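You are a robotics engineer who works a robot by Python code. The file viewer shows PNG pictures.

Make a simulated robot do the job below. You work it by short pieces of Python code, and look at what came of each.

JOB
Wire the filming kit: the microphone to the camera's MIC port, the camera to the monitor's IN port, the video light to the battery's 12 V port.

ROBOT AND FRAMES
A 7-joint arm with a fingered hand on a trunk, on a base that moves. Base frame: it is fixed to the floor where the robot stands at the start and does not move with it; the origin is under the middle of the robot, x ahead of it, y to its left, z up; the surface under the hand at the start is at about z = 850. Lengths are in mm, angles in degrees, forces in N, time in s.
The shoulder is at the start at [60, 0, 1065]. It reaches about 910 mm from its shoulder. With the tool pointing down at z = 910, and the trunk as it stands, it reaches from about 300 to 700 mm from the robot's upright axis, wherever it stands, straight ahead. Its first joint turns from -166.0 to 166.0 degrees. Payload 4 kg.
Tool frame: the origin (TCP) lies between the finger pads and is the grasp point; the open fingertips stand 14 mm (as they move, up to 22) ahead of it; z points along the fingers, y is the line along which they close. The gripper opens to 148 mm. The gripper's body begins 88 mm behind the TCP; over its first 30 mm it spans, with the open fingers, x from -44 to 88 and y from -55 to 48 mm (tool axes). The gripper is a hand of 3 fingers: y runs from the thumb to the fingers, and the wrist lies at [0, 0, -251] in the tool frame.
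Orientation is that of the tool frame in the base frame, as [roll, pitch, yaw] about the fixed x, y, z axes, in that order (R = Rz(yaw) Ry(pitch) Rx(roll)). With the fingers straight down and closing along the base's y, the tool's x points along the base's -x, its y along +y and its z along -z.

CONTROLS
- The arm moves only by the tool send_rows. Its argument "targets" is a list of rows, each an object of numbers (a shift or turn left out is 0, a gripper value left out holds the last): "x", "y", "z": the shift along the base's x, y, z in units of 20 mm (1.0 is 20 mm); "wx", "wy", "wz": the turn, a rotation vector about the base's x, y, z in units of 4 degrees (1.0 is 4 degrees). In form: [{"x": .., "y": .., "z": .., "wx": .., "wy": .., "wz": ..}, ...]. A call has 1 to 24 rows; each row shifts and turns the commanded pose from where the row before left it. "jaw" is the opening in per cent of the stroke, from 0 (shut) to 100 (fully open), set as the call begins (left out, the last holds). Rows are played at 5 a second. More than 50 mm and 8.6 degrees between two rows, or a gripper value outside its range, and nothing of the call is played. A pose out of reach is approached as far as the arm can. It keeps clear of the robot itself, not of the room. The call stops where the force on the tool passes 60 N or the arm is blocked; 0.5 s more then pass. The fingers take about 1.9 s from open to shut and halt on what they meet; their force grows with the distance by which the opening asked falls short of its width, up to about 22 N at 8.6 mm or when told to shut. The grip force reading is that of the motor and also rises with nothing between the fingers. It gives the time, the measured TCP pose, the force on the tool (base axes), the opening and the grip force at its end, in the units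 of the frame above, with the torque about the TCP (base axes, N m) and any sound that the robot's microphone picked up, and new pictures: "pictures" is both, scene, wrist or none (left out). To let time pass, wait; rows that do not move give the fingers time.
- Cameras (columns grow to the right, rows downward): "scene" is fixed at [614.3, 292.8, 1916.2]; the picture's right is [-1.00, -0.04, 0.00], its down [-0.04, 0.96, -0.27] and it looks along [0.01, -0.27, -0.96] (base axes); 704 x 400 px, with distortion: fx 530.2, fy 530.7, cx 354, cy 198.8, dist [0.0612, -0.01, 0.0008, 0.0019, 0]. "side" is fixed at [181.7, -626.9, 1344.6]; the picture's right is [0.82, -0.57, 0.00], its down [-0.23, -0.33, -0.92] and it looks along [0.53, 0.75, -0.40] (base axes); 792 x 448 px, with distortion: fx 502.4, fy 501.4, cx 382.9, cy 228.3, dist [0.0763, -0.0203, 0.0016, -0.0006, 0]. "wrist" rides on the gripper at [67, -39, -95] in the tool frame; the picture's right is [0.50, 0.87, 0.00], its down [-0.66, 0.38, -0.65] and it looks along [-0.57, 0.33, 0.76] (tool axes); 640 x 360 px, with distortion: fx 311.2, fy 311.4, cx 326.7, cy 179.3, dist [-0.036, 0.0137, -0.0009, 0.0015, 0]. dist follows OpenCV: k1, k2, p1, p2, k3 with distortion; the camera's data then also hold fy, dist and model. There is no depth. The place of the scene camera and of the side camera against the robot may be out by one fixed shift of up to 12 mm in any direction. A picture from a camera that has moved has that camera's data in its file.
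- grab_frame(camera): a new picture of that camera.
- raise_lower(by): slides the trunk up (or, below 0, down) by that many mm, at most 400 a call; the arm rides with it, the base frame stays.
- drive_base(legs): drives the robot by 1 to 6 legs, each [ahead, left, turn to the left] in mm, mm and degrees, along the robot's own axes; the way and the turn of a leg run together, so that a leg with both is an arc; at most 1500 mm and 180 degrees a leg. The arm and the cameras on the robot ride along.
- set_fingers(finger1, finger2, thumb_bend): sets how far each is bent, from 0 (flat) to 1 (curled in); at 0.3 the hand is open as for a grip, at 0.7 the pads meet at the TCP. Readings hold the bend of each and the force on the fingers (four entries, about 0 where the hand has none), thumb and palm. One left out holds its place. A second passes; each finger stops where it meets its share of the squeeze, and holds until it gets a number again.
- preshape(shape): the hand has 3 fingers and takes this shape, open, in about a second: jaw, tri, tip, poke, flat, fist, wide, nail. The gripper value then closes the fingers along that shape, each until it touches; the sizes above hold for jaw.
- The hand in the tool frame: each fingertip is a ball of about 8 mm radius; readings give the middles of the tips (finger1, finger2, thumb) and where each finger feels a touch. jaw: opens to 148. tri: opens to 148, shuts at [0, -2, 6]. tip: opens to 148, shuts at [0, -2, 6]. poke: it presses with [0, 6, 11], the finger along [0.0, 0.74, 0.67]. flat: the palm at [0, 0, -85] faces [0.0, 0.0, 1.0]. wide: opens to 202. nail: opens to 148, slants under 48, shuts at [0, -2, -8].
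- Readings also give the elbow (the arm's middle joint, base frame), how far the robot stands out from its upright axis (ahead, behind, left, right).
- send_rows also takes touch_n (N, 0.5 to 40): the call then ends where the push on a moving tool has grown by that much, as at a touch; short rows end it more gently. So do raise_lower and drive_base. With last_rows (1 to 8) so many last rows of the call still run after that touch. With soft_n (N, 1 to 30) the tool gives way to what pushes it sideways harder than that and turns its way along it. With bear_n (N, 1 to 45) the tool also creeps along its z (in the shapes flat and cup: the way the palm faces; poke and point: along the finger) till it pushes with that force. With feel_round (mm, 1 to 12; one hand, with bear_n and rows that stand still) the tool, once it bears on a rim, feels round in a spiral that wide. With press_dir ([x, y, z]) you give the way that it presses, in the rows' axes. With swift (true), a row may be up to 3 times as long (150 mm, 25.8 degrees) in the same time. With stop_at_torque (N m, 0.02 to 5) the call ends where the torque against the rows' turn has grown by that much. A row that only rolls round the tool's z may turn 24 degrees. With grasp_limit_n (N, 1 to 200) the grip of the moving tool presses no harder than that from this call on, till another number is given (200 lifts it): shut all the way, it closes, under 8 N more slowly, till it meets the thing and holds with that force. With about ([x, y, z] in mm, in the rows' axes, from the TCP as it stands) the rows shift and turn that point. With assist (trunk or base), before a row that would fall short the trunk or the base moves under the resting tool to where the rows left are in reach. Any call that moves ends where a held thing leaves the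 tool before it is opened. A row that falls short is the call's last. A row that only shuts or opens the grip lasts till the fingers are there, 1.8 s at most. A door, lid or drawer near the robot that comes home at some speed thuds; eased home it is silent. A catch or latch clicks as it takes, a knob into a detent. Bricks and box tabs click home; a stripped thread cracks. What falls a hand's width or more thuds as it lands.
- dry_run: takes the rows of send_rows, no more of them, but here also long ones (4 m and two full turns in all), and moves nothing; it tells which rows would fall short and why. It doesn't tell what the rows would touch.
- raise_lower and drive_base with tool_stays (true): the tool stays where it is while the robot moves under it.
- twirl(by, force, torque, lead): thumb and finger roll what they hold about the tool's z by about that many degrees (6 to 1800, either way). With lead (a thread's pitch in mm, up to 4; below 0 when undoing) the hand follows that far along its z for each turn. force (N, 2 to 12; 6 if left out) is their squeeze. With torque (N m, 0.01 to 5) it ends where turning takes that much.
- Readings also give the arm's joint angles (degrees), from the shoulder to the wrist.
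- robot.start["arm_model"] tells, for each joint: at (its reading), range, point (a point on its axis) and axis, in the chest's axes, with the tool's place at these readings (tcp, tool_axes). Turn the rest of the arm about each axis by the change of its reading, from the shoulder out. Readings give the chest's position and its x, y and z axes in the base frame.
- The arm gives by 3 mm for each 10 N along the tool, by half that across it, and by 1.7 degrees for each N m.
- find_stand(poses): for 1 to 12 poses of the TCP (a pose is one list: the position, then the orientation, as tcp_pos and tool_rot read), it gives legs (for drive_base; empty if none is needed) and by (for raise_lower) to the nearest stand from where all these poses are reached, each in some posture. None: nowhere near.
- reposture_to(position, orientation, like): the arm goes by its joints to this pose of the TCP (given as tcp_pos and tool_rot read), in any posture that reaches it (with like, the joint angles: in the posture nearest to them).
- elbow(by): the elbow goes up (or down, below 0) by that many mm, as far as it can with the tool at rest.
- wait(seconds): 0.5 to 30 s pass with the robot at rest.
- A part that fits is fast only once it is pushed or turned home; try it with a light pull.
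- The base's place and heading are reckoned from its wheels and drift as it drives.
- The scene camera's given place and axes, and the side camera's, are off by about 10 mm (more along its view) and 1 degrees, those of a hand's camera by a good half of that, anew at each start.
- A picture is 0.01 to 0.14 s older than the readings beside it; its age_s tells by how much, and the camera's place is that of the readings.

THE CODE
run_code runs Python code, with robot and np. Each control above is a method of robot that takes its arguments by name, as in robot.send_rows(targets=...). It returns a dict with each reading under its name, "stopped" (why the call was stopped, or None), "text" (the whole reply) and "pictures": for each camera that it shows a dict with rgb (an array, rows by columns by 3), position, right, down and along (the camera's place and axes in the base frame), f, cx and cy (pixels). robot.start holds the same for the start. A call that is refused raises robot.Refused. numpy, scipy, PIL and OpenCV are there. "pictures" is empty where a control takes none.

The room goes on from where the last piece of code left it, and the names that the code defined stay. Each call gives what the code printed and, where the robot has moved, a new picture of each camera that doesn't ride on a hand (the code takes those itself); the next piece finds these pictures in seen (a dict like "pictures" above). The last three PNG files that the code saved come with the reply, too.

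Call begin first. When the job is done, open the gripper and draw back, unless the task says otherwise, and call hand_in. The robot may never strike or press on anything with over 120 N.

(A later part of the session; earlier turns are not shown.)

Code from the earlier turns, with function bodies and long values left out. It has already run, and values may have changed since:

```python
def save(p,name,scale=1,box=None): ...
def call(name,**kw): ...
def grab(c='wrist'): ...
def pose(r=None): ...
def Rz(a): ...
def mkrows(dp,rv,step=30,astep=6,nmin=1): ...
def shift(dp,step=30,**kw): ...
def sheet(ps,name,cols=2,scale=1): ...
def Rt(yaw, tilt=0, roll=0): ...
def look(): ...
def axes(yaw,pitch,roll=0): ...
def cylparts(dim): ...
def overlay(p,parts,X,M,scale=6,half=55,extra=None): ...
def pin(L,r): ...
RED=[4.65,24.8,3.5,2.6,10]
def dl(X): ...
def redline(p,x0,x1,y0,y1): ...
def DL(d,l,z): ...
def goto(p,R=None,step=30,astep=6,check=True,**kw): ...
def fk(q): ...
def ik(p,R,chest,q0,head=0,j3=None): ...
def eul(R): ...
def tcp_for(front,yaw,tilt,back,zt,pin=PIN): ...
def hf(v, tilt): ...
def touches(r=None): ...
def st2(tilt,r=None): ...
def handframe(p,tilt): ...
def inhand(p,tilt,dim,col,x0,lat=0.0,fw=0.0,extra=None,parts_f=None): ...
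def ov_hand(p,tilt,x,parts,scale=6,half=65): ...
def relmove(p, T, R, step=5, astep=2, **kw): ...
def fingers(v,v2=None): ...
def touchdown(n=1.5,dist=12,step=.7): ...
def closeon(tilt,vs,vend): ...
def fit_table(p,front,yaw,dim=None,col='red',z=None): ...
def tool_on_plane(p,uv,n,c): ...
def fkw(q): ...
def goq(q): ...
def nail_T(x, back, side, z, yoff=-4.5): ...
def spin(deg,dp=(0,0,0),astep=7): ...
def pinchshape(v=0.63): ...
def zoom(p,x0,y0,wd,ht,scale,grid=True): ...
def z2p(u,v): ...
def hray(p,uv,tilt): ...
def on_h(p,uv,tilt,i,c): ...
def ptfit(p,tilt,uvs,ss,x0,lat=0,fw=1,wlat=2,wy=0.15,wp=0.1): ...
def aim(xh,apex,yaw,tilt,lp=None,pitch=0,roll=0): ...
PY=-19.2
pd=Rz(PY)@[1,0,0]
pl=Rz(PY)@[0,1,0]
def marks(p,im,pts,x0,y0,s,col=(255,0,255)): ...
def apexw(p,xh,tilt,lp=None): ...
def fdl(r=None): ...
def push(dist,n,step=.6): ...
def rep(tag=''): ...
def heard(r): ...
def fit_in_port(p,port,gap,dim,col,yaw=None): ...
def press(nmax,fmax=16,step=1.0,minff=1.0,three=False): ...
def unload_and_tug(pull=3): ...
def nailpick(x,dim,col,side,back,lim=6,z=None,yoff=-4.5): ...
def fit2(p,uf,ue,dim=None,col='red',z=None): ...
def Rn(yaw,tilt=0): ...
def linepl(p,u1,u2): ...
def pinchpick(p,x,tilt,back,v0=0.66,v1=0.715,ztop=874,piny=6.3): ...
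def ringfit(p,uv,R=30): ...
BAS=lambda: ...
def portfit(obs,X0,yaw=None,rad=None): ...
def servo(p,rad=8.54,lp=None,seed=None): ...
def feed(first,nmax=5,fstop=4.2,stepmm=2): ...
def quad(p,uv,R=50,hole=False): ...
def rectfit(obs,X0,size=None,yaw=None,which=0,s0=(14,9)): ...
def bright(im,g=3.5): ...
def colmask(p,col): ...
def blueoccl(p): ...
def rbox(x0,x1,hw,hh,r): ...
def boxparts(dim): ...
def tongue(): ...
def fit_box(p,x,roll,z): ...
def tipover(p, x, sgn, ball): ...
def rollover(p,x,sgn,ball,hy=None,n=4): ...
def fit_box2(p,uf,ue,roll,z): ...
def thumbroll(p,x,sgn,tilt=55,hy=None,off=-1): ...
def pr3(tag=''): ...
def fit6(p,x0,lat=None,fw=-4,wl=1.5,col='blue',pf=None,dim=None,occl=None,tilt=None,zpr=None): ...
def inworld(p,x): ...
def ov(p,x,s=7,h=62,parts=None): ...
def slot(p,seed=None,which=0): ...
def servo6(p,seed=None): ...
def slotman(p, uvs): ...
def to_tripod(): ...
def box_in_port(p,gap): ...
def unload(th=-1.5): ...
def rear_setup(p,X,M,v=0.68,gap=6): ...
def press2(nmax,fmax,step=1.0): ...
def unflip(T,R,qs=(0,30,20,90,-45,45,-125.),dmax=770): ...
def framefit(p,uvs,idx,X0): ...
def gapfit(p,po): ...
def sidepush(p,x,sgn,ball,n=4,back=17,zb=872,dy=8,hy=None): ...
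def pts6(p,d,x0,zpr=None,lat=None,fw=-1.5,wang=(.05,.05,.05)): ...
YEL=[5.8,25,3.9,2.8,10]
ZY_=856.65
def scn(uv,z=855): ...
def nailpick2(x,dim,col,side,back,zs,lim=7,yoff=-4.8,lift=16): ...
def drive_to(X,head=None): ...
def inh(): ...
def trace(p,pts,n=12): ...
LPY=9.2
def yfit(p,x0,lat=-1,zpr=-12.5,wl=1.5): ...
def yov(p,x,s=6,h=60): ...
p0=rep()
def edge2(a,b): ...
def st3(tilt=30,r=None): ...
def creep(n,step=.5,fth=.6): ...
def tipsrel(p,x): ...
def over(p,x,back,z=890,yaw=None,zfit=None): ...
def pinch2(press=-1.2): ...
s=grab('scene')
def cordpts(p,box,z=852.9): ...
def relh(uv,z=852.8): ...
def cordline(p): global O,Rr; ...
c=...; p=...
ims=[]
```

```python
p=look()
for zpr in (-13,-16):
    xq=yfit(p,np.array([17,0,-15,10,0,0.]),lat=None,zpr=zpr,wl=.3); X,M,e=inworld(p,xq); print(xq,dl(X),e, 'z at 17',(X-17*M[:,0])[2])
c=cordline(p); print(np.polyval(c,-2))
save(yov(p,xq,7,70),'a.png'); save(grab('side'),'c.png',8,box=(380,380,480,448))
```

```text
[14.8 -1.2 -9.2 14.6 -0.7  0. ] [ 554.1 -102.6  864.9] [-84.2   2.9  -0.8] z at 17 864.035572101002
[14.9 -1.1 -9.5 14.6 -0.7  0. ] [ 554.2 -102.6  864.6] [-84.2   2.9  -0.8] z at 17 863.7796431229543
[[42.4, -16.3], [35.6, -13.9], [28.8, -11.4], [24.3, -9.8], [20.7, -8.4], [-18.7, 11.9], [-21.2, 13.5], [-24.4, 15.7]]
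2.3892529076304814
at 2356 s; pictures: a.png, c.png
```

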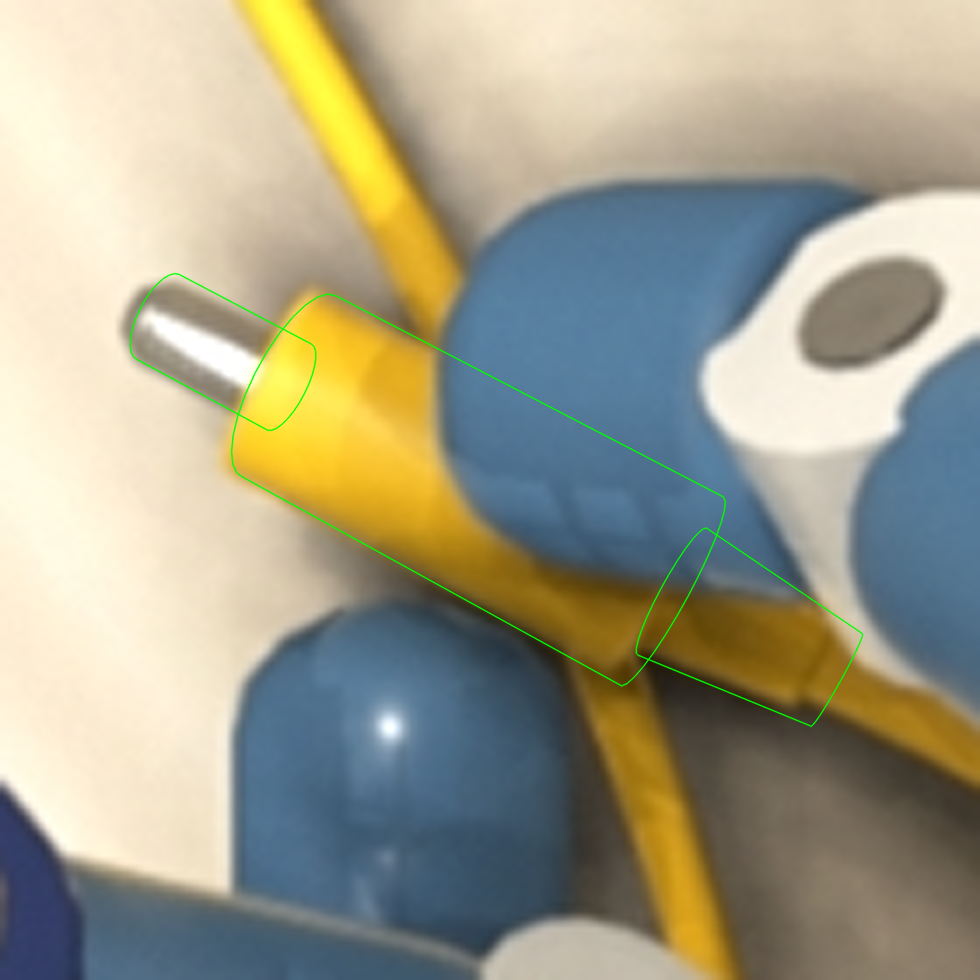

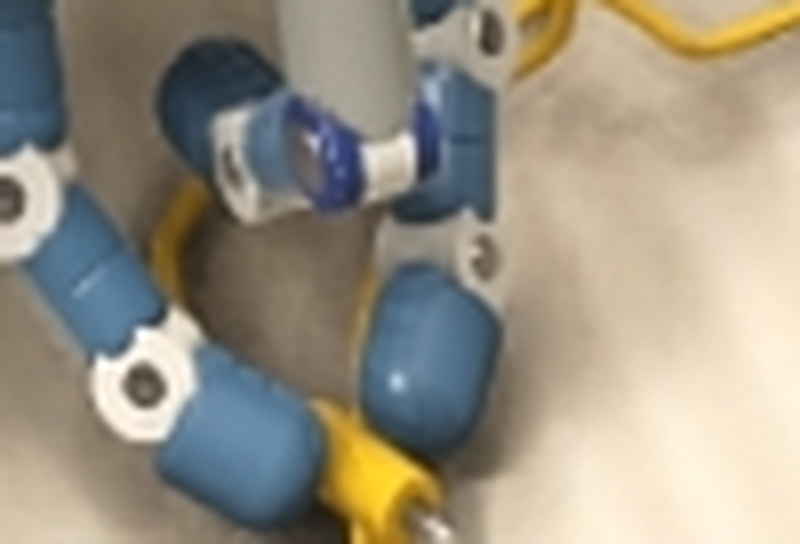

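```python
ims=[]
r=fingers(0.670); st3()
for i in range(9):
    r=call('send_rows',targets=mkrows([0,0,-.8],[0,0,0],.4)+[{}]*3); st3()
    if i%2==0: ims.append(zoom(grab(),285,80,120,140,3,False))
    if r['mean force'][2]>.9 or r['stopped']: break
ims.append(zoom(grab(),285,80,120,140,3,False))
sheet(ims,'a.png',3)
```

```text
z 873.6 F [-0.06, -0.04, 0.52] ff [0.3, 0.3] sep 22.5 tips [ -3.1 -10.6  -7. ] [-2.6 11.8 -9. ]  
z 873.6 F [-0.22, -0.02, 0.1] ff [0.2, 0.1] sep 23.5 tips [ -2.8 -12.1  -8.8] [-2.8 11.4 -8.1]  
z 872.7 F [-0.24, -0.07, 0.56] ff [0.2, 0.0] sep 25.7 tips [ -4.  -12.3  -8.2] [-3.7 13.3 -9.9]  
z 870.3 F [-0.27, -0.05, 0.26] ff [0.2, 0.1] sep 23.1 tips [ -3.1 -12.   -8.2] [-3.  11.1 -8.3]  
z 870.3 F [-0.02, 0.25, 0.02] ff [0.1, 0.1] sep 23.1 tips [ -3.1 -12.   -8.2] [-3.  11.1 -8.3]  
z 870.8 F [-0.5, 0.02, 0.94] ff [1.1, 1.1] sep 23.2 tips [ -2.9 -11.3  -9.2] [-2.4 11.9 -9.8] touch-tip [-0.1  6.2 -2.7] [ 0.1 -5.7 -2.1] -
at 2365 s; pictures: scene, side, a.png
```

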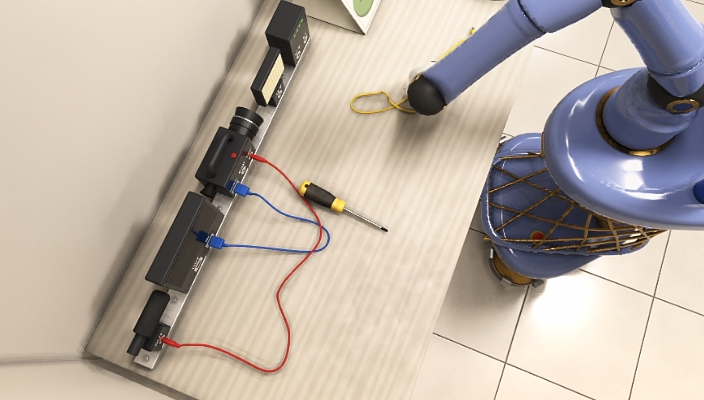

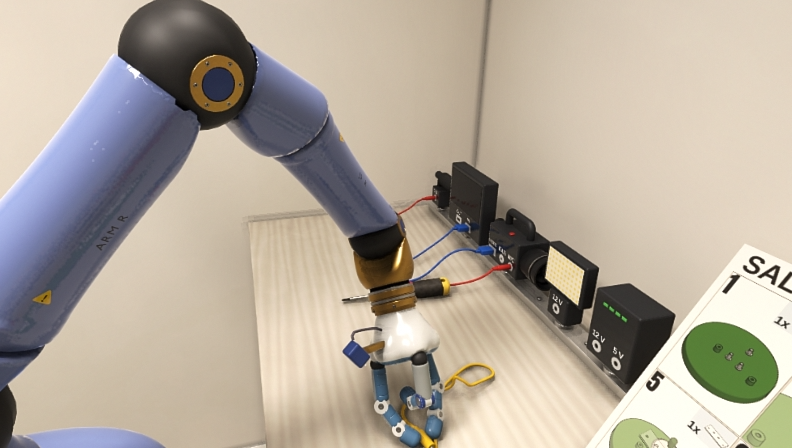

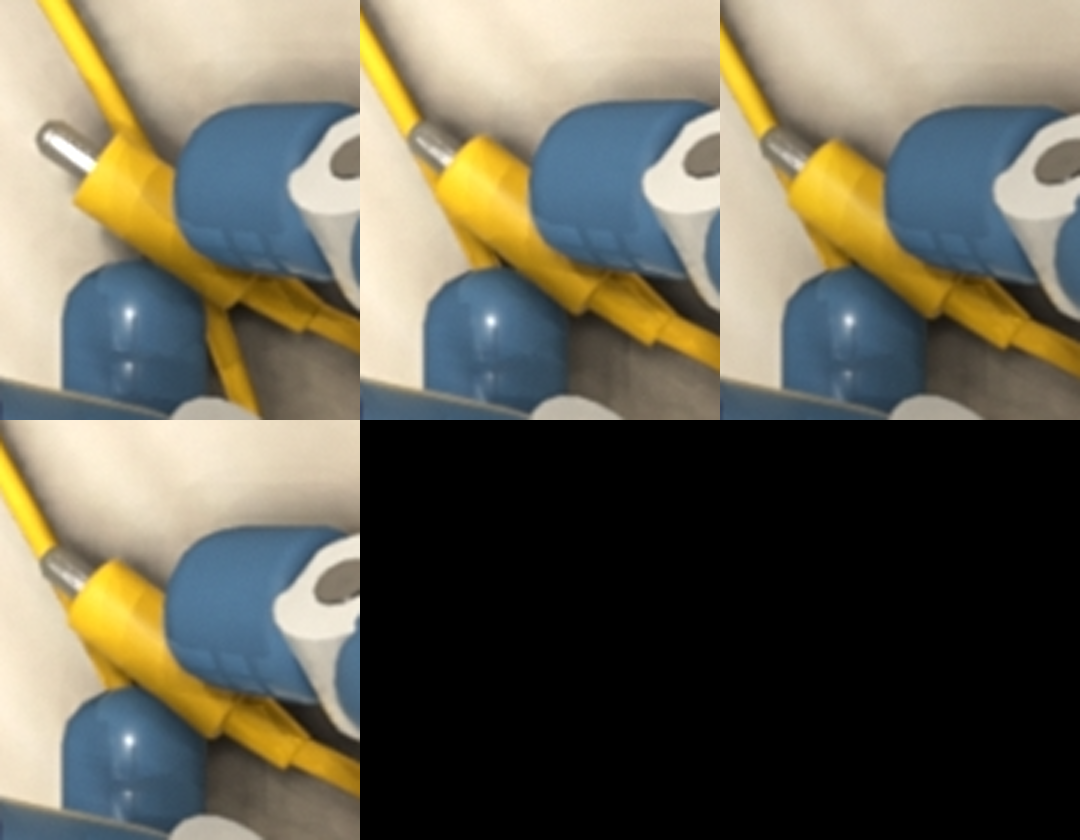

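```python
print(RED)
r=fingers(0.685); st3()
p=look(); print(dl(p['tcpc']))
R=Rt(PY-45,30); T=p['tcpc']-22*pd-8*pl+[0,0,0.5]
r=relmove(p,T,R,step=2,astep=2); r=call('wait',seconds=.5); st3()
p=look(); save(p,'a.png',1.6)
```

```text
[4.65, 24.8, 3.5, 2.6, 10]
z 871.0 F [-0.31, 0.29, 0.93] ff [2.7, 2.0] sep 20.7 tips [-1.6 -9.8 -9.5] [-1.6 10.9 -8.3] touch-tip [ 0.6  5.6 -1.6] [ 0.3 -4.7 -2.9] -  
[552.  -85.9 870.6]
z 871.6 F [-0.04, 0.18, 0.9] ff [2.2, 2.7] sep 20.7 tips [ -2.8 -11.9  -7.2] [-2.5  8.7 -9.2] touch-tip [ 0.2  4.9 -3.6] [ 0.2 -5.3 -1.4] -
at 2370 s; pictures: scene, side, a.png
```

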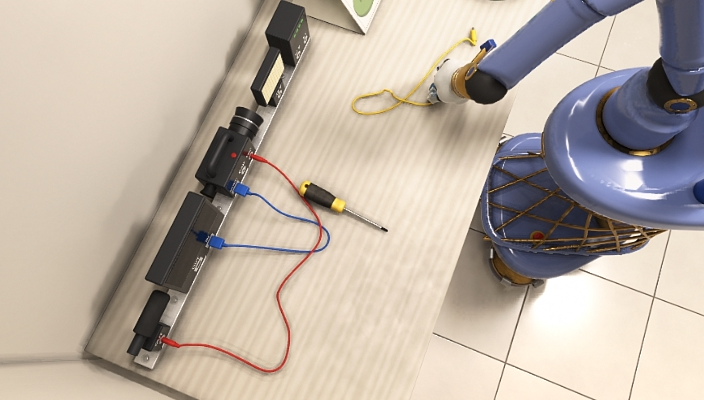

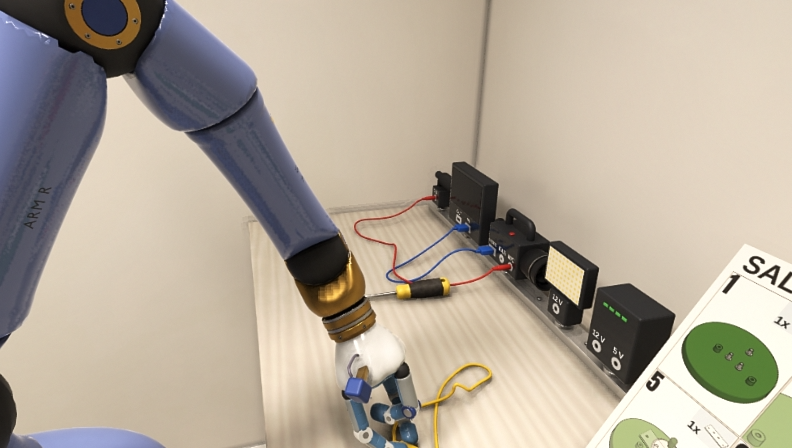

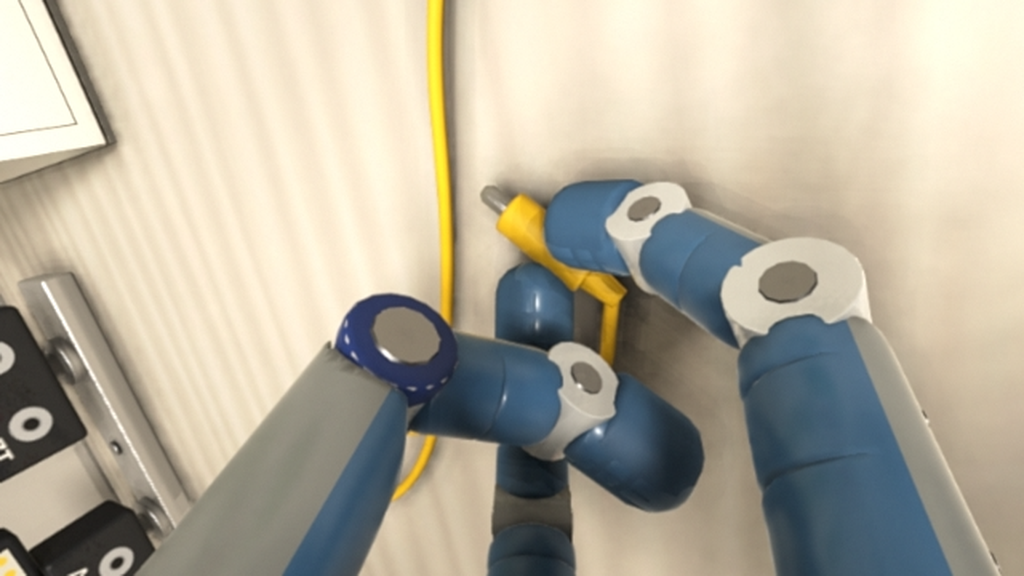

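```python
R=Rt(PY-12,30); T=p['tcpc']-12*pd+0*pl+[0,0,0.3]
r=relmove(p,T,R,step=2,astep=2); r=call('wait',seconds=.5); st3()
r=fingers(0.655); r=shift([0,0,7],step=2); r=call('wait',seconds=.5); st3()
p=look(); O,Rr=handframe(p,30); x=fit_table(p,O+Rr@[14,0,-19],PY-12,YEL,'yellow',ZY_); print(x,dl(x[:3]),tipsrel(p,x)[0])
save(overlay(p,cylparts(YEL)+pin(LPY,2.75),x[:3],axes(*x[3:5]),3,160),'a.png')
```

```text
z 869.3 F [0.48, 0.22, 1.36] ff [2.3, 2.5] sep 20.7 tips [ -2.8 -11.9  -7.2] [-2.5  8.7 -9.2] touch-tip [ 0.8  5.6 -2.9] [-0.4 -5.6 -3. ] -  
z 877.3 F [0.01, 0.1, -0.08] ff [0.0, 0.1] sep 30.9 tips [ -3.6 -15.6  -9.6] [ -4.6  15.3 -10. ]  
[ 470.  -269.8  856.7  -30.8   -0.8] [533.1 -97.4 856.7] [[-17.9 -16.4  10.5]
 [-18.7  14.5   9.9]]
at 2377 s; pictures: scene, side, a.png
```

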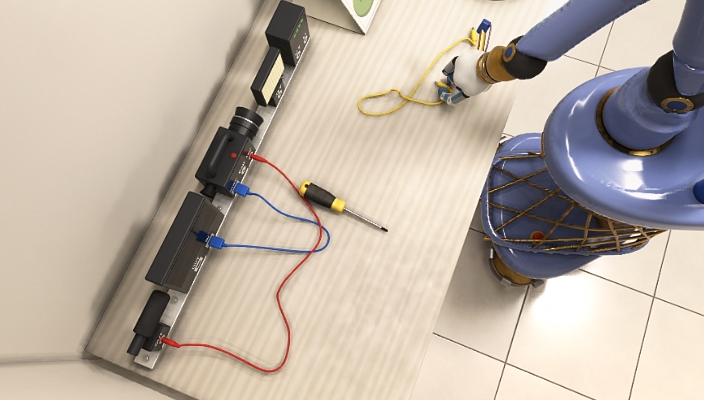

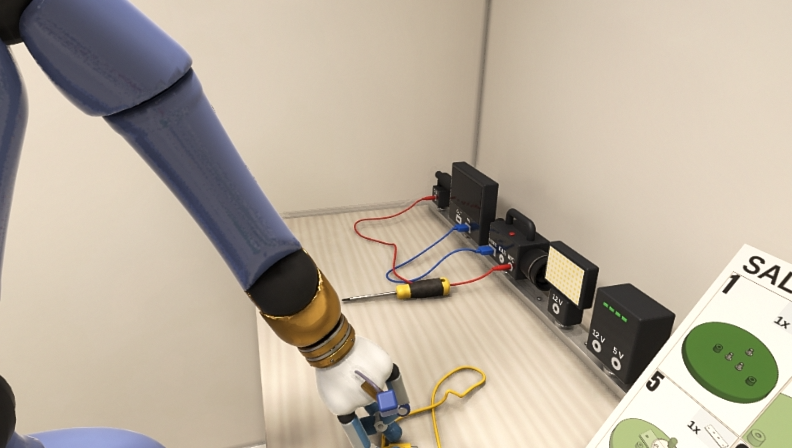

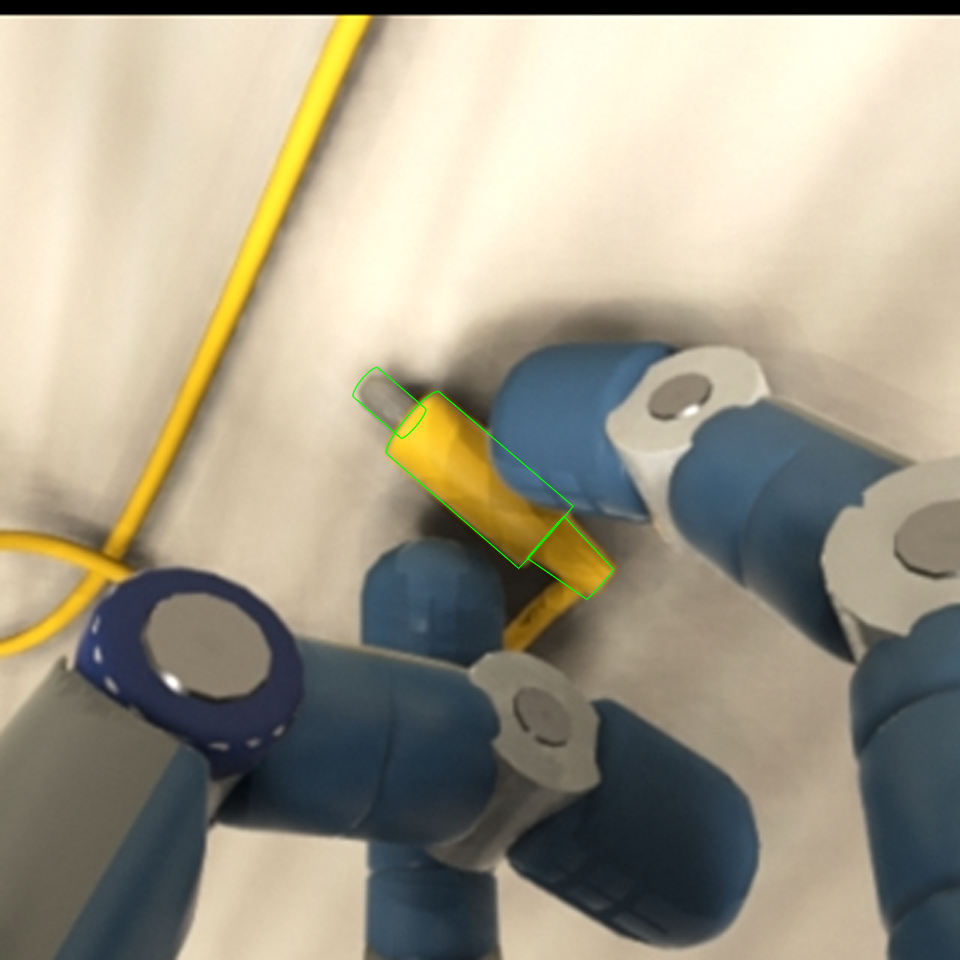

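```python
def totable(fz=1.2,n=16):
    for i in range(n):
        r=call('send_rows',targets=mkrows([0,0,-.6],[0,0,0],.6)+[{}]*3)
        if r['mean force'][2]>fz: break
    st3(); return r
def holdinfo(n=4):
    tt=[];tp=[]
    for i in range(n):
        r=call('send_rows',targets=[{'z':.04*(-1)**i},{},{}]); t=r.get('touch')
        if t and all(x is not None and not isinstance(x,str) for x in t[:2]):
            tt.append([hf(x,30) for x in t[:2]]); tp.append([hf(x,30) for x in r['fingertips'][:2]])
    tt=np.mean(tt,0); tp=np.mean(tp,0); print('tips',tp.round(1).tolist(),'touch',tt.round(1).tolist(),'diff',(tt-tp).round(1).tolist(),'gap',(tt[1,1]-tt[0,1]).round(1),'ff',r['finger forces'][:2]); return tp,tt
r=shift(Rr@np.array([3.6,.8,-4]),step=2); r=fingers(0.664); r=totable(1.2)
r=fingers(0.695); st3()
for dz in (1,1,2,6): r=shift([0,0,dz],step=1.5)
tp,tt=holdinfo()
p=look(); lat=tp[:,1].mean()
xh=yfit(p,np.array([12,lat,-13,0,0,0.]),lat=lat,zpr=-12.5); print(xh)
save(yov(p,xh,3,160),'a.png')
```

```text
z 868.2 F [0.29, 0.53, 3.08] ff [2.0, 2.5] sep 26.2 tips [ -4.5 -14.2  -8.6] [-2.7 11.9 -8.3] touch-tip [ 1.6  5.1 -8.1] [ 1.1 -4.  -9.2] -  
z 868.3 F [-0.8, 0.54, 3.74] ff [4.8, 3.6] sep 23.0 tips [ -0.2 -11.8  -8.4] [-1.  11.2 -7.9] touch-tip [-0.4  4.5 -5.5] [ 0.5 -5.4 -4.5] -  
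tips [[-1.8, -13.1, -9.8], [-3.6, 9.8, -8.8]] touch [[-1.9, -7.0, -11.5], [-2.4, 4.1, -11.8]] diff [[-0.0, 6.1, -1.7], [1.2, -5.8, -3.0]] gap 11.0 ff [3.2, 3.1]
[ 12.6   0.3 -14.3  11.8  -4.6   0. ]
at 2397 s; pictures: scene, side, a.png
```

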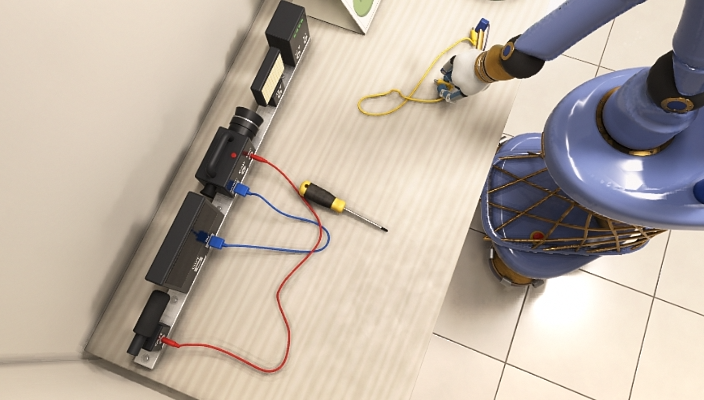

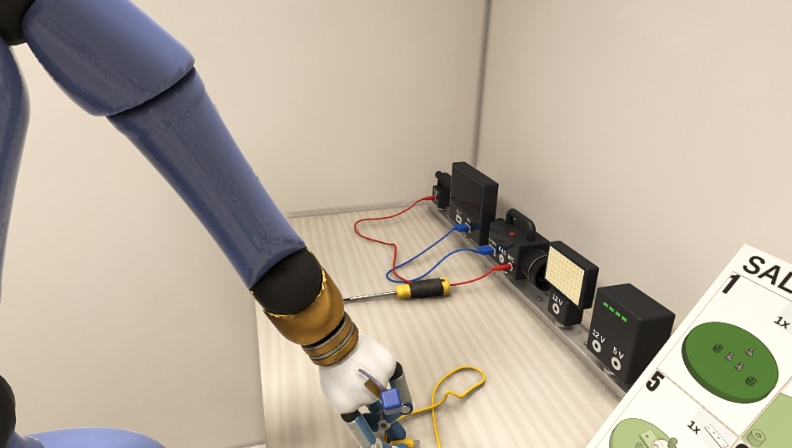

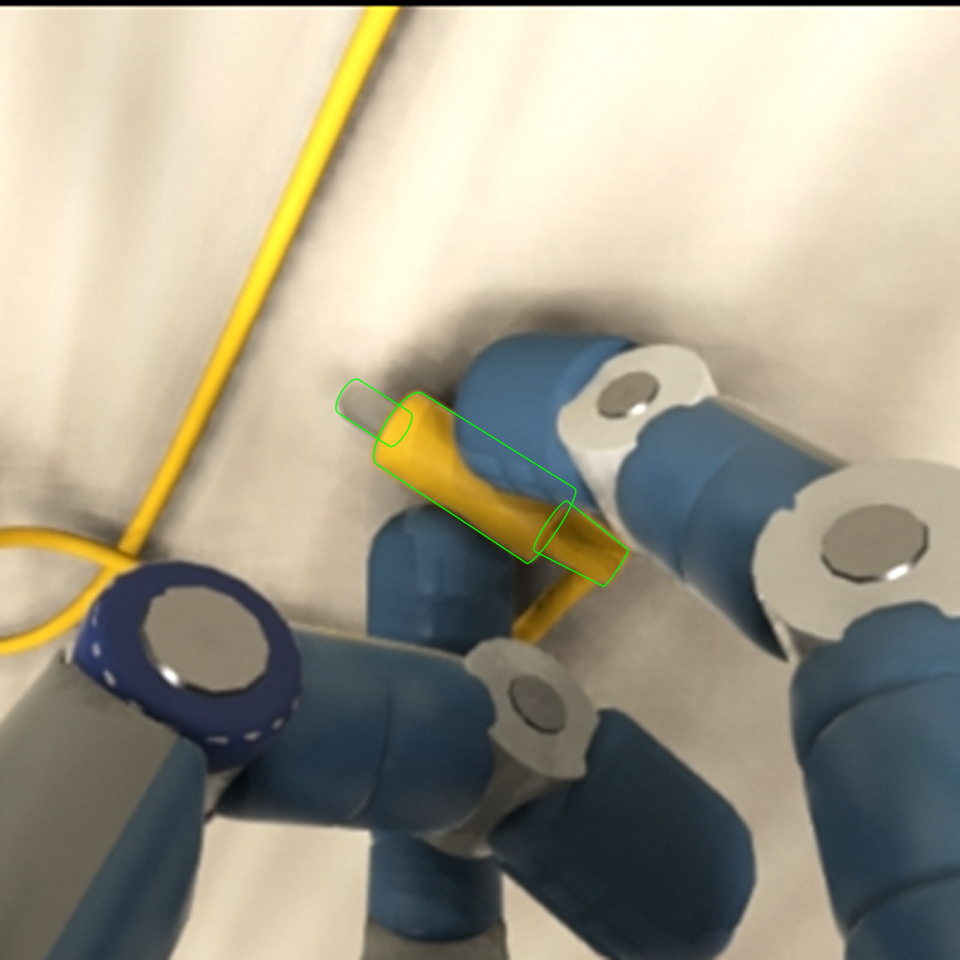

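```python
def cl(p,vs,u0,u1):
    global O,Rr
    O,Rr=handframe(p,30); m=colmask(p,'yellow'); out=[]
    for v in vs:
        w_=m[v,u0:u1]
        if 5<w_.sum()<15: u=u0+(w_*np.arange(len(w_))).sum()/w_.sum(); out.append(relh((u,v),852.3))
    return np.array(out)[:,:2]
print(cl(p,range(5,170,20),200,300))
r=shift(Rr@np.array([35,-15,1]),step=3); r=call('wait',seconds=.6); st3(); p=look(); save(p,'a.png',1.6)
print(cl(p,range(5,110,15),250,400))
```

```text
[[ 48.  -19.4]
 [ 47.5  -9.9]
 [ 47.    0.5]
 [ 46.6  11.8]
 [ 46.2  24.2]
 [ 45.9  38. ]
 [ 46.1  53.7]]
z 878.5 F [0.17, -0.09, -0.18] ff [3.0, 3.0] sep 23.0 tips [ -1.8 -13.1  -9.8] [-3.6  9.8 -8.8] touch-tip [ 0.9  6.2 -1.6] [ 0.8 -5.7 -3.6] -  
[[ 12.  -42. ]
 [ 12.4 -35.1]
 [ 12.9 -27.9]
 [ 13.  -20.4]]
at 2401 s; pictures: scene, side, a.png
```

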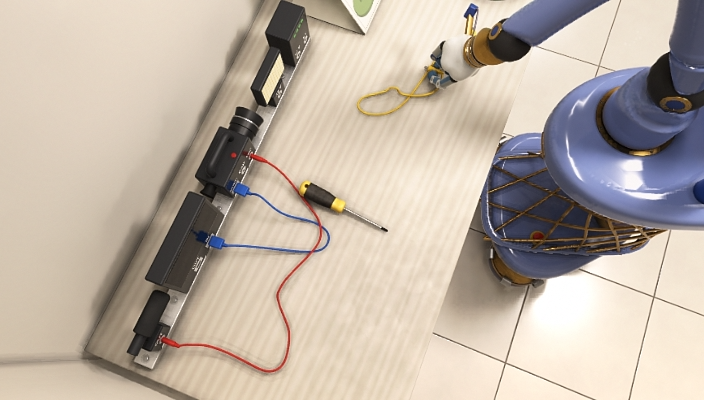

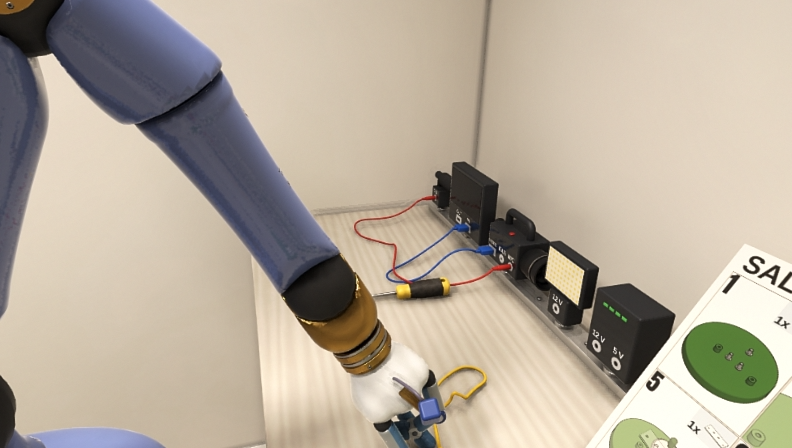

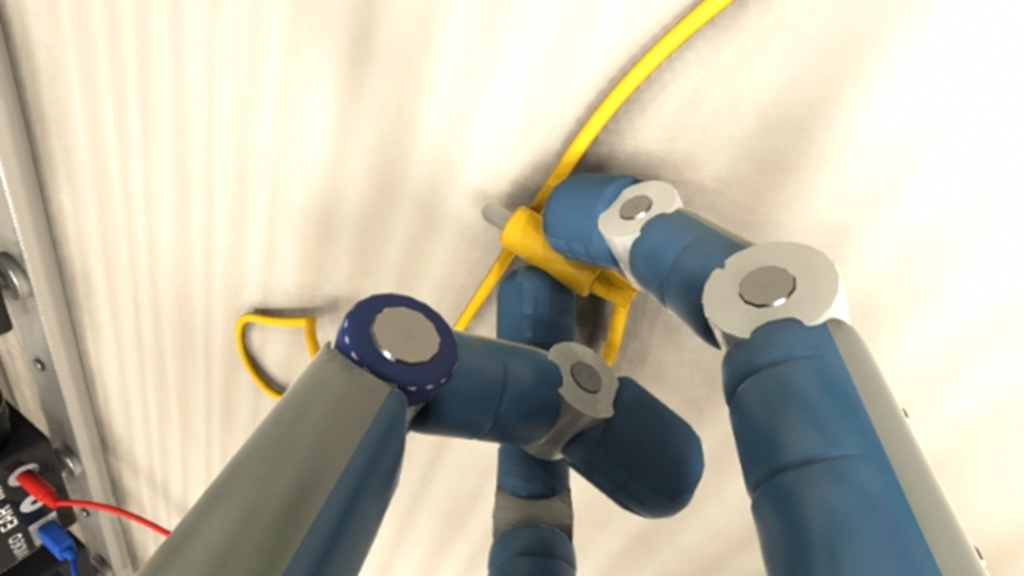

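```python
r=shift(Rr@np.array([22.5,0,0]),step=2); r=call('wait',seconds=.6); st3(); p=look()
xh=yfit(p,xh,lat=lat,zpr=-13); print(xh)
print(cl(p,range(20,108,12),330,480)); 
save(yov(p,xh,4,120),'a.png')
```

```text
z 878.3 F [-0.28, 0.09, -0.15] ff [3.1, 3.0] sep 23.0 tips [ -1.8 -13.1  -9.8] [-3.6  9.8 -8.8] touch-tip [ 0.4  6.8 -1.5] [ 1.1 -5.8 -3.7] -  
[ 12.3  -0.  -13.8  11.5  -3.7   0. ]
[[-12.3 -56.9]]
at 2404 s; pictures: scene, side, a.png
```

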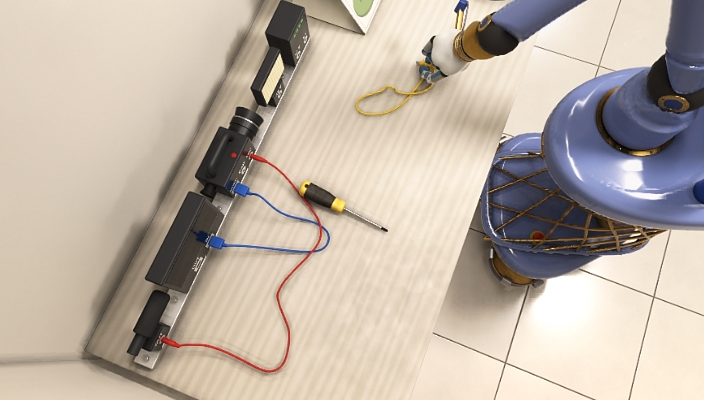

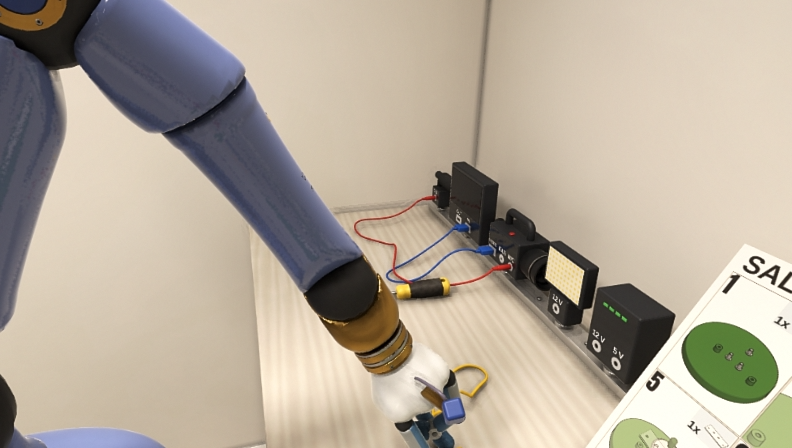

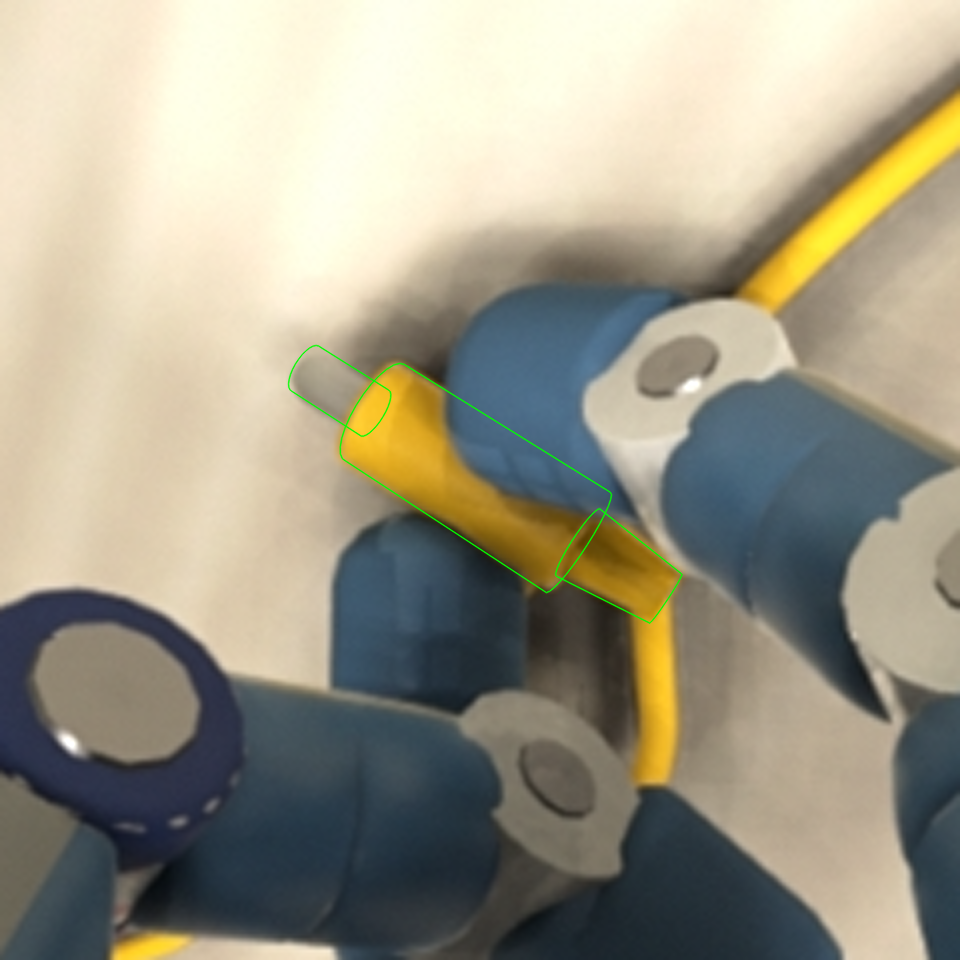

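```python
print(cl(p,range(40,100,12),420,520))
for i in range(12):
    r=call('send_rows',targets=mkrows([0,0,-.7],[0,0,0],.7)+[{}]*3)
    if r['mean force'][2]>.6: break
st3(); p0=look()
r=fingers(0.660); st3(); r=call('wait',seconds=.5); p=look()
print(cl(p,range(40,100,12),420,520))
sheet([zoom(p0,280,70,160,160,4),zoom(p,280,70,160,160,4)],'a.png')
```

```text
Traceback (most recent call last):
  File "code337", line 2, in <module>
    print(cl(p,range(40,100,12),420,520))
          ~~^^^^^^^^^^^^^^^^^^^^^^^^^^^^
  File "code335", line 8, in cl
    return np.array(out)[:,:2]
           ~~~~~~~~~~~~~^^^^^^
IndexError: too many indices for array: array is 1-dimensional, but 2 were indexed
at 2404 s; pictures: none, as the robot has not moved
```

```python
def cl(p,vs,u0,u1):
    global O,Rr
    O,Rr=handframe(p,30); m=colmask(p,'yellow'); out=[]
    for v in vs:
        w_=m[v,u0:u1]
        if 5<w_.sum()<24: u=u0+(w_*np.arange(len(w_))).sum()/w_.sum(); out.append(relh((u,v),852.3)[:2].round(1).tolist())
    return out
print(cl(p,range(40,105,12),390,520))
for i in range(12):
    r=call('send_rows',targets=mkrows([0,0,-.7],[0,0,0],.7)+[{}]*3)
    if r['mean force'][2]>.6: break
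st3(); p0=look(); print(cl(p0,range(40,105,12),390,520))
sheet([zoom(p0,280,70,160,160,4)],'a.png',1)
```

```text
[[-16.1, -65.5], [-14.5, -59.9], [-13.1, -54.3], [-11.9, -48.5], [-11.0, -42.6], [-10.2, -36.5]]
z 871.7 F [0.63, -0.17, 0.8] ff [3.2, 3.1] sep 23.0 tips [ -1.8 -13.1  -9.8] [-3.6  9.8 -8.8] touch-tip [ 0.3  5.9 -1.3] [ 0.8 -5.8 -2.6] -  
[[-19.1, -67.4], [-18.8, -62.9], [-17.3, -57.2], [-16.0, -51.4], [-14.9, -45.5], [-14.1, -39.4]]
at 2414 s; pictures: scene, side, a.png
```

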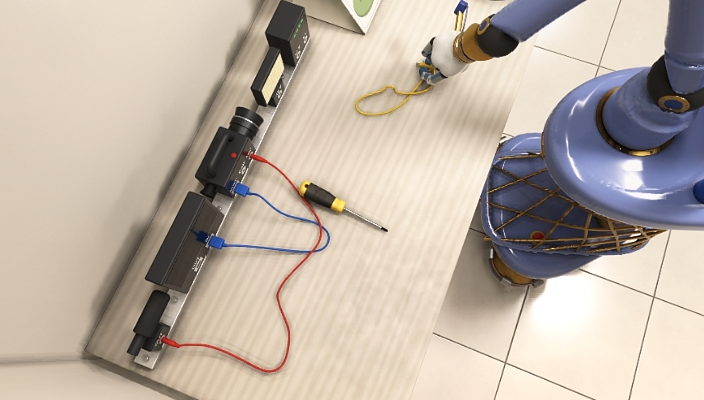

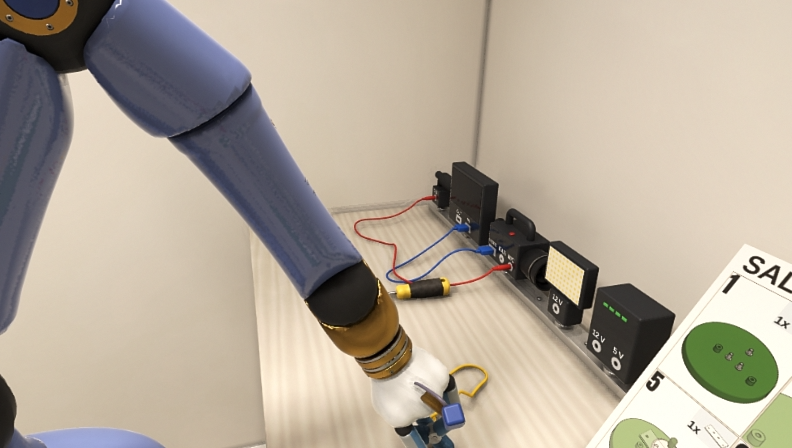

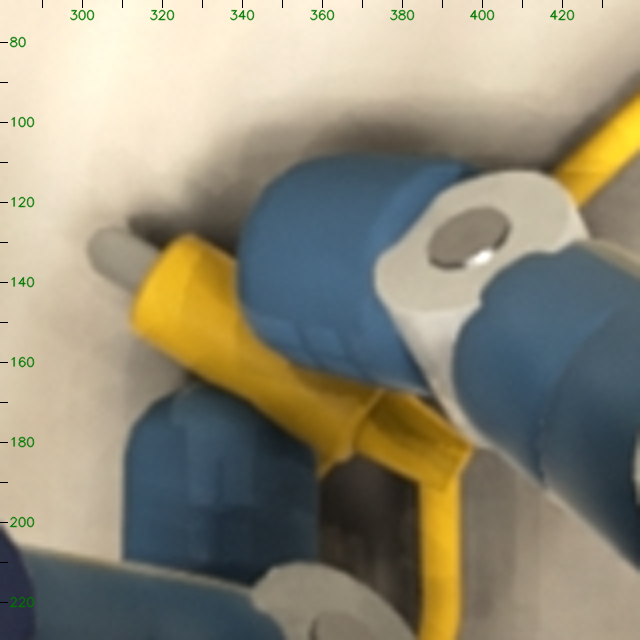

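```python
print(relh((361,186),852.3))
r=shift([0,0,4],step=1); r=call('wait',seconds=.5); p=look(); print(cl(p,range(64,115,12),390,520))
r=shift(Rr@np.array([-3.5,0,0]),step=1); r=call('wait',seconds=.5); p=look(); print(cl(p,range(64,115,12),390,520))
for i in range(12):
    r=call('send_rows',targets=mkrows([0,0,-.6],[0,0,0],.7)+[{}]*3)
    if r['mean force'][2]>.6: break
st3(); p0=look(); print(cl(p0,range(64,115,12),390,520))
sheet([zoom(p,280,70,160,160,4),zoom(p0,280,70,160,160,4)],'a.png')
```

```text
[-13.3  10.8 -19.7]
[[-15.5, -56.3], [-14.3, -50.6], [-13.2, -44.7], [-12.2, -38.7], [-11.7, -32.6]]
[[-11.3, -53.2], [-10.1, -47.5], [-9.2, -41.6], [-8.5, -35.6], [-9.1, -30.4]]
z 869.6 F [0.08, 0.37, 1.82] ff [3.6, 3.5] sep 22.9 tips [  0.1 -12.8  -9.3] [-3.6  9.8 -8.8] touch-tip [-1.6  5.9 -1.8] [ 0.4 -5.8 -2.3] -  
[[-24.8, -60.2], [-24.7, -55.4], [-23.8, -49.6], [-23.1, -43.7]]
at 2429 s; pictures: scene, side, a.png
```

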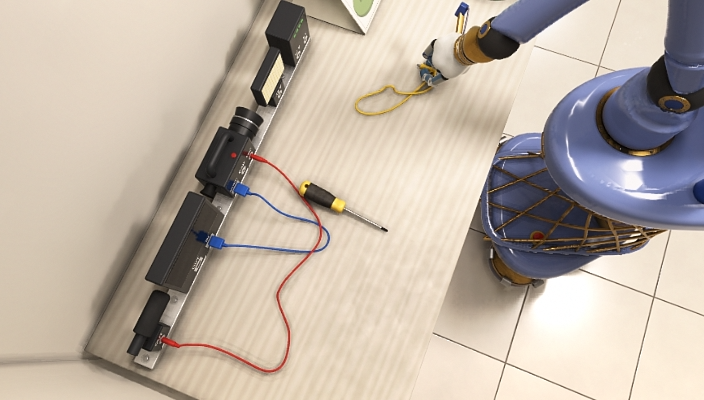

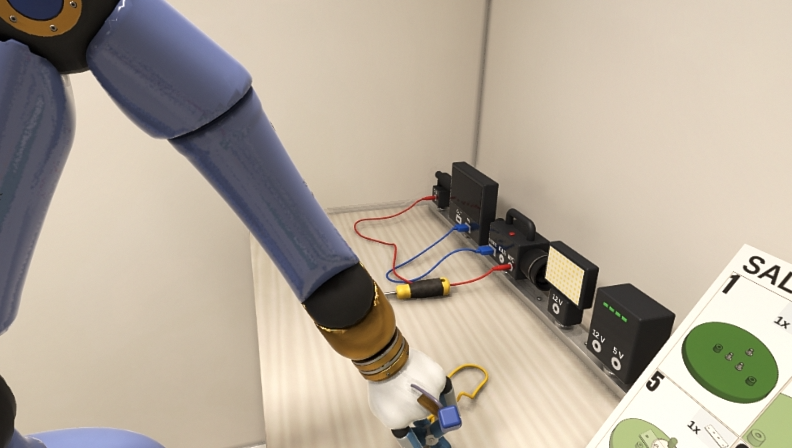

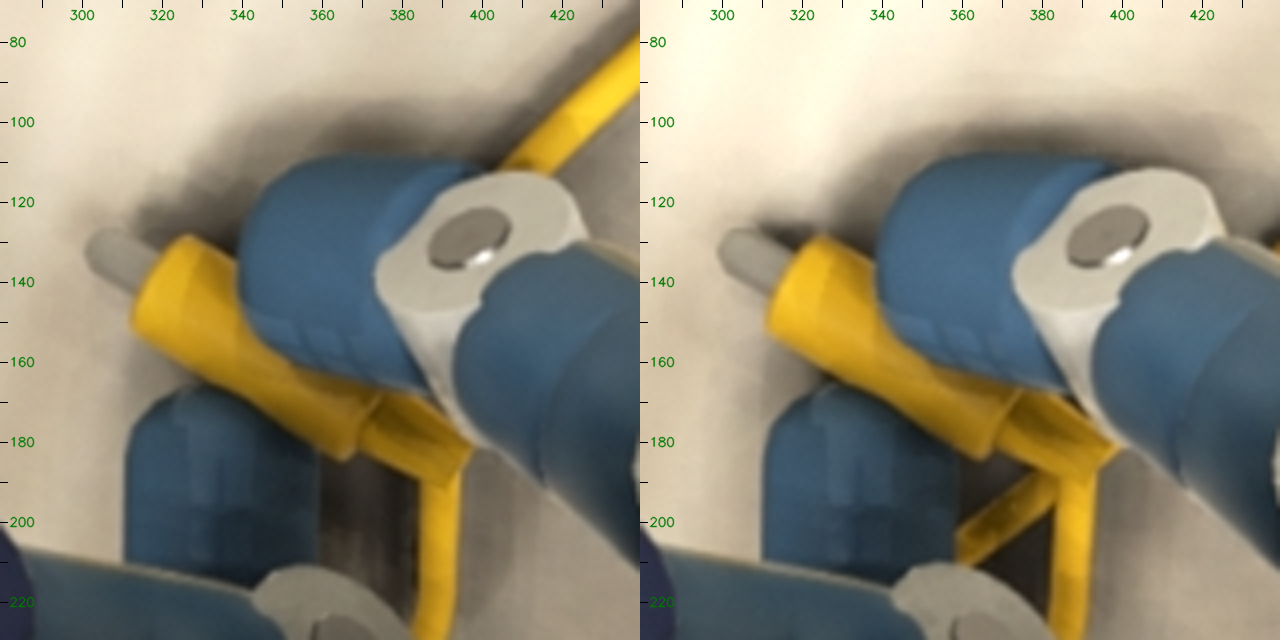

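```python
r=shift([0,0,12],step=2); st3(); print(dl(pose()[0]))
R0=Rt(PY-5,30)
for d,l,z in [(630,-110,884),(665,-80,886)]:
    r=goto(DL(d,l,z),R0,step=4,astep=2); st3()
r=call('wait',seconds=.5); p=look(); save(p,'a.png',1.5)
s=grab('scene'); save(s,'b.png',3.2,box=(250,10,530,190))
```

```text
z 880.0 F [-0.1, 0.2, 0.4] ff [3.1, 3.0] sep 22.9 tips [  0.1 -12.8  -9.3] [-3.6  9.8 -8.8] touch-tip [-1.4  6.3 -1.7] [ 0.3 -5.8 -3.4] -  
[ 572.8 -118.9  880. ]
z 884.9 F [-0.1, 0.5, 0.1] ff [3.1, 3.0] sep 22.9 tips [  0.1 -12.8  -9.3] [-3.6  9.8 -8.8] touch-tip [-1.3  6.2 -2.4] [ 0.9 -6.1 -3.2] -  
STOPPED stopped in row 12: the held thing left the tool; the commanded pose is now the measured one
off by [-4.2  0.2  0.9]
Traceback (most recent call last):
  File "code340", line 5, in <module>
    r=goto(DL(d,l,z),R0,step=4,astep=2); st3()
  File "code37", line 9, in goto
    if r['stopped'] and not kw.get('touch_n'): raise RuntimeError(r['stopped'])
                                               ^^^^^^^^^^^^^^^^^^^^^^^^^^^^^^^^
RuntimeError: stopped in row 12: the held thing left the tool; the commanded pose is now the measured one
at 2437 s; pictures: scene, side
```

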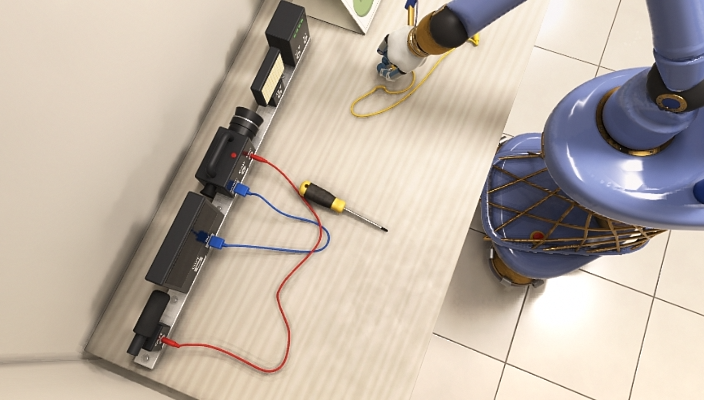

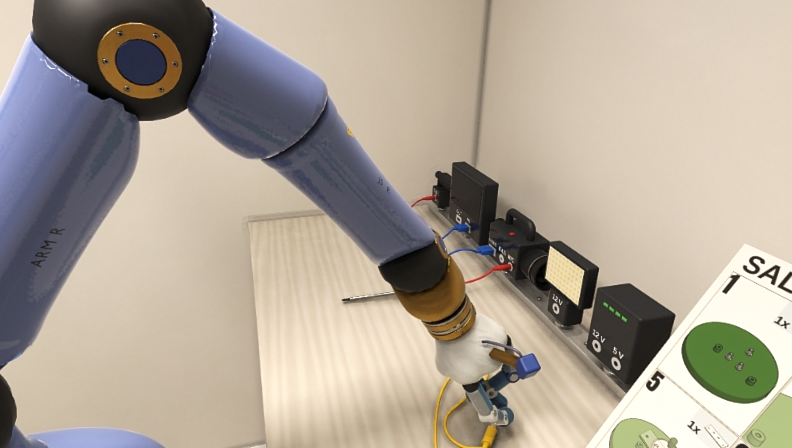

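```python
r=fingers(0.664); r=shift([0,0,50],step=10); r=goto(DL(720,90,930),Rt(PY,30),step=15)
s=grab('scene'); save(s,'b.png',3.2,box=(250,10,530,190))
for tl in (30,42,52,58):
    r=goto(DL(730,90,884),Rt(PY,tl),step=8,astep=3)
    for k in range(3):
        r=touchdown(1.5,12,.5)
        if r['stopped']: break
    r=call('wait',seconds=.5)
    if r['mean force'][2]<.8: r=totable(.8,5)
    acc=[]
    for k in range(3):
        r=call('wait',seconds=.5); t=r.get('touch') or [None]*3; tp=np.array(r['fingertips'])
        acc.append([hf(np.array(x_)-tp[i],tl) if x_ is not None and not isinstance(x_,str) else np.full(3,np.nan) for i,x_ in enumerate(t)])
    print('tilt',tl,'z',r['tcp_pos'][2],'F',r['mean force'],'ff',r['finger forces'],'tip z',[round(r['tcp_pos'][2]+hf(t_,tl)[2],1) for t_ in tp],'touch-tip',np.nanmean(acc,0).round(1).tolist())
    if tl==58: save(grab('side'),'c.png',5,box=(420,230,600,380))
    r=shift([0,0,14],step=4)
```

```text
code341:15: RuntimeWarning: Mean of empty slice
  print('tilt',tl,'z',r['tcp_pos'][2],'F',r['mean force'],'ff',r['finger forces'],'tip z',[round(r['tcp_pos'][2]+hf(t_,tl)[2],1) for t_ in tp],'touch-tip',np.nanmean(acc,0).round(1).tolist())
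tilt 30 z 869.0 F [-0.1, -0.19, -0.02] ff [0.1, 0.1, 0.1, 0.1, 0.1, 0.1] tip z [np.float64(859.9), np.float64(859.5), np.float64(888.9)] touch-tip [[1.3, 3.9, -10.1], [nan, nan, nan], [nan, nan, nan]]
tilt 42 z 868.7 F [0.02, 0.29, 0.72] ff [0.6, 0.0, 0.0, 0.1, 0.0, 0.0] tip z [np.float64(859.7), np.float64(859.8), np.float64(880.1)] touch-tip [[3.9, 4.4, -9.4], [4.1, -3.0, -9.6], [nan, nan, nan]]
tilt 52 z 868.6 F [-0.35, 0.13, 0.83] ff [0.9, 0.3, 0.1, 0.0, 0.1, 0.0] tip z [np.float64(859.4), np.float64(859.6), np.float64(869.6)] touch-tip [[-0.4, -2.7, -8.7], [0.1, 2.8, -8.9], [nan, nan, nan]]
tilt 58 z 868.1 F [0.7, 0.2, 2.62] ff [1.4, 0.8, 0.0, 0.0, 0.0, 0.1] tip z [np.float64(858.7), np.float64(858.0), np.float64(866.2)] touch-tip [[1.8, -3.3, -9.3], [0.6, 2.9, -8.6], [nan, nan, nan]]
STOPPED stopped in row 3: the held thing left the tool; the commanded pose is now the measured one
at 2493 s; pictures: scene, side, b.png, c.png
```

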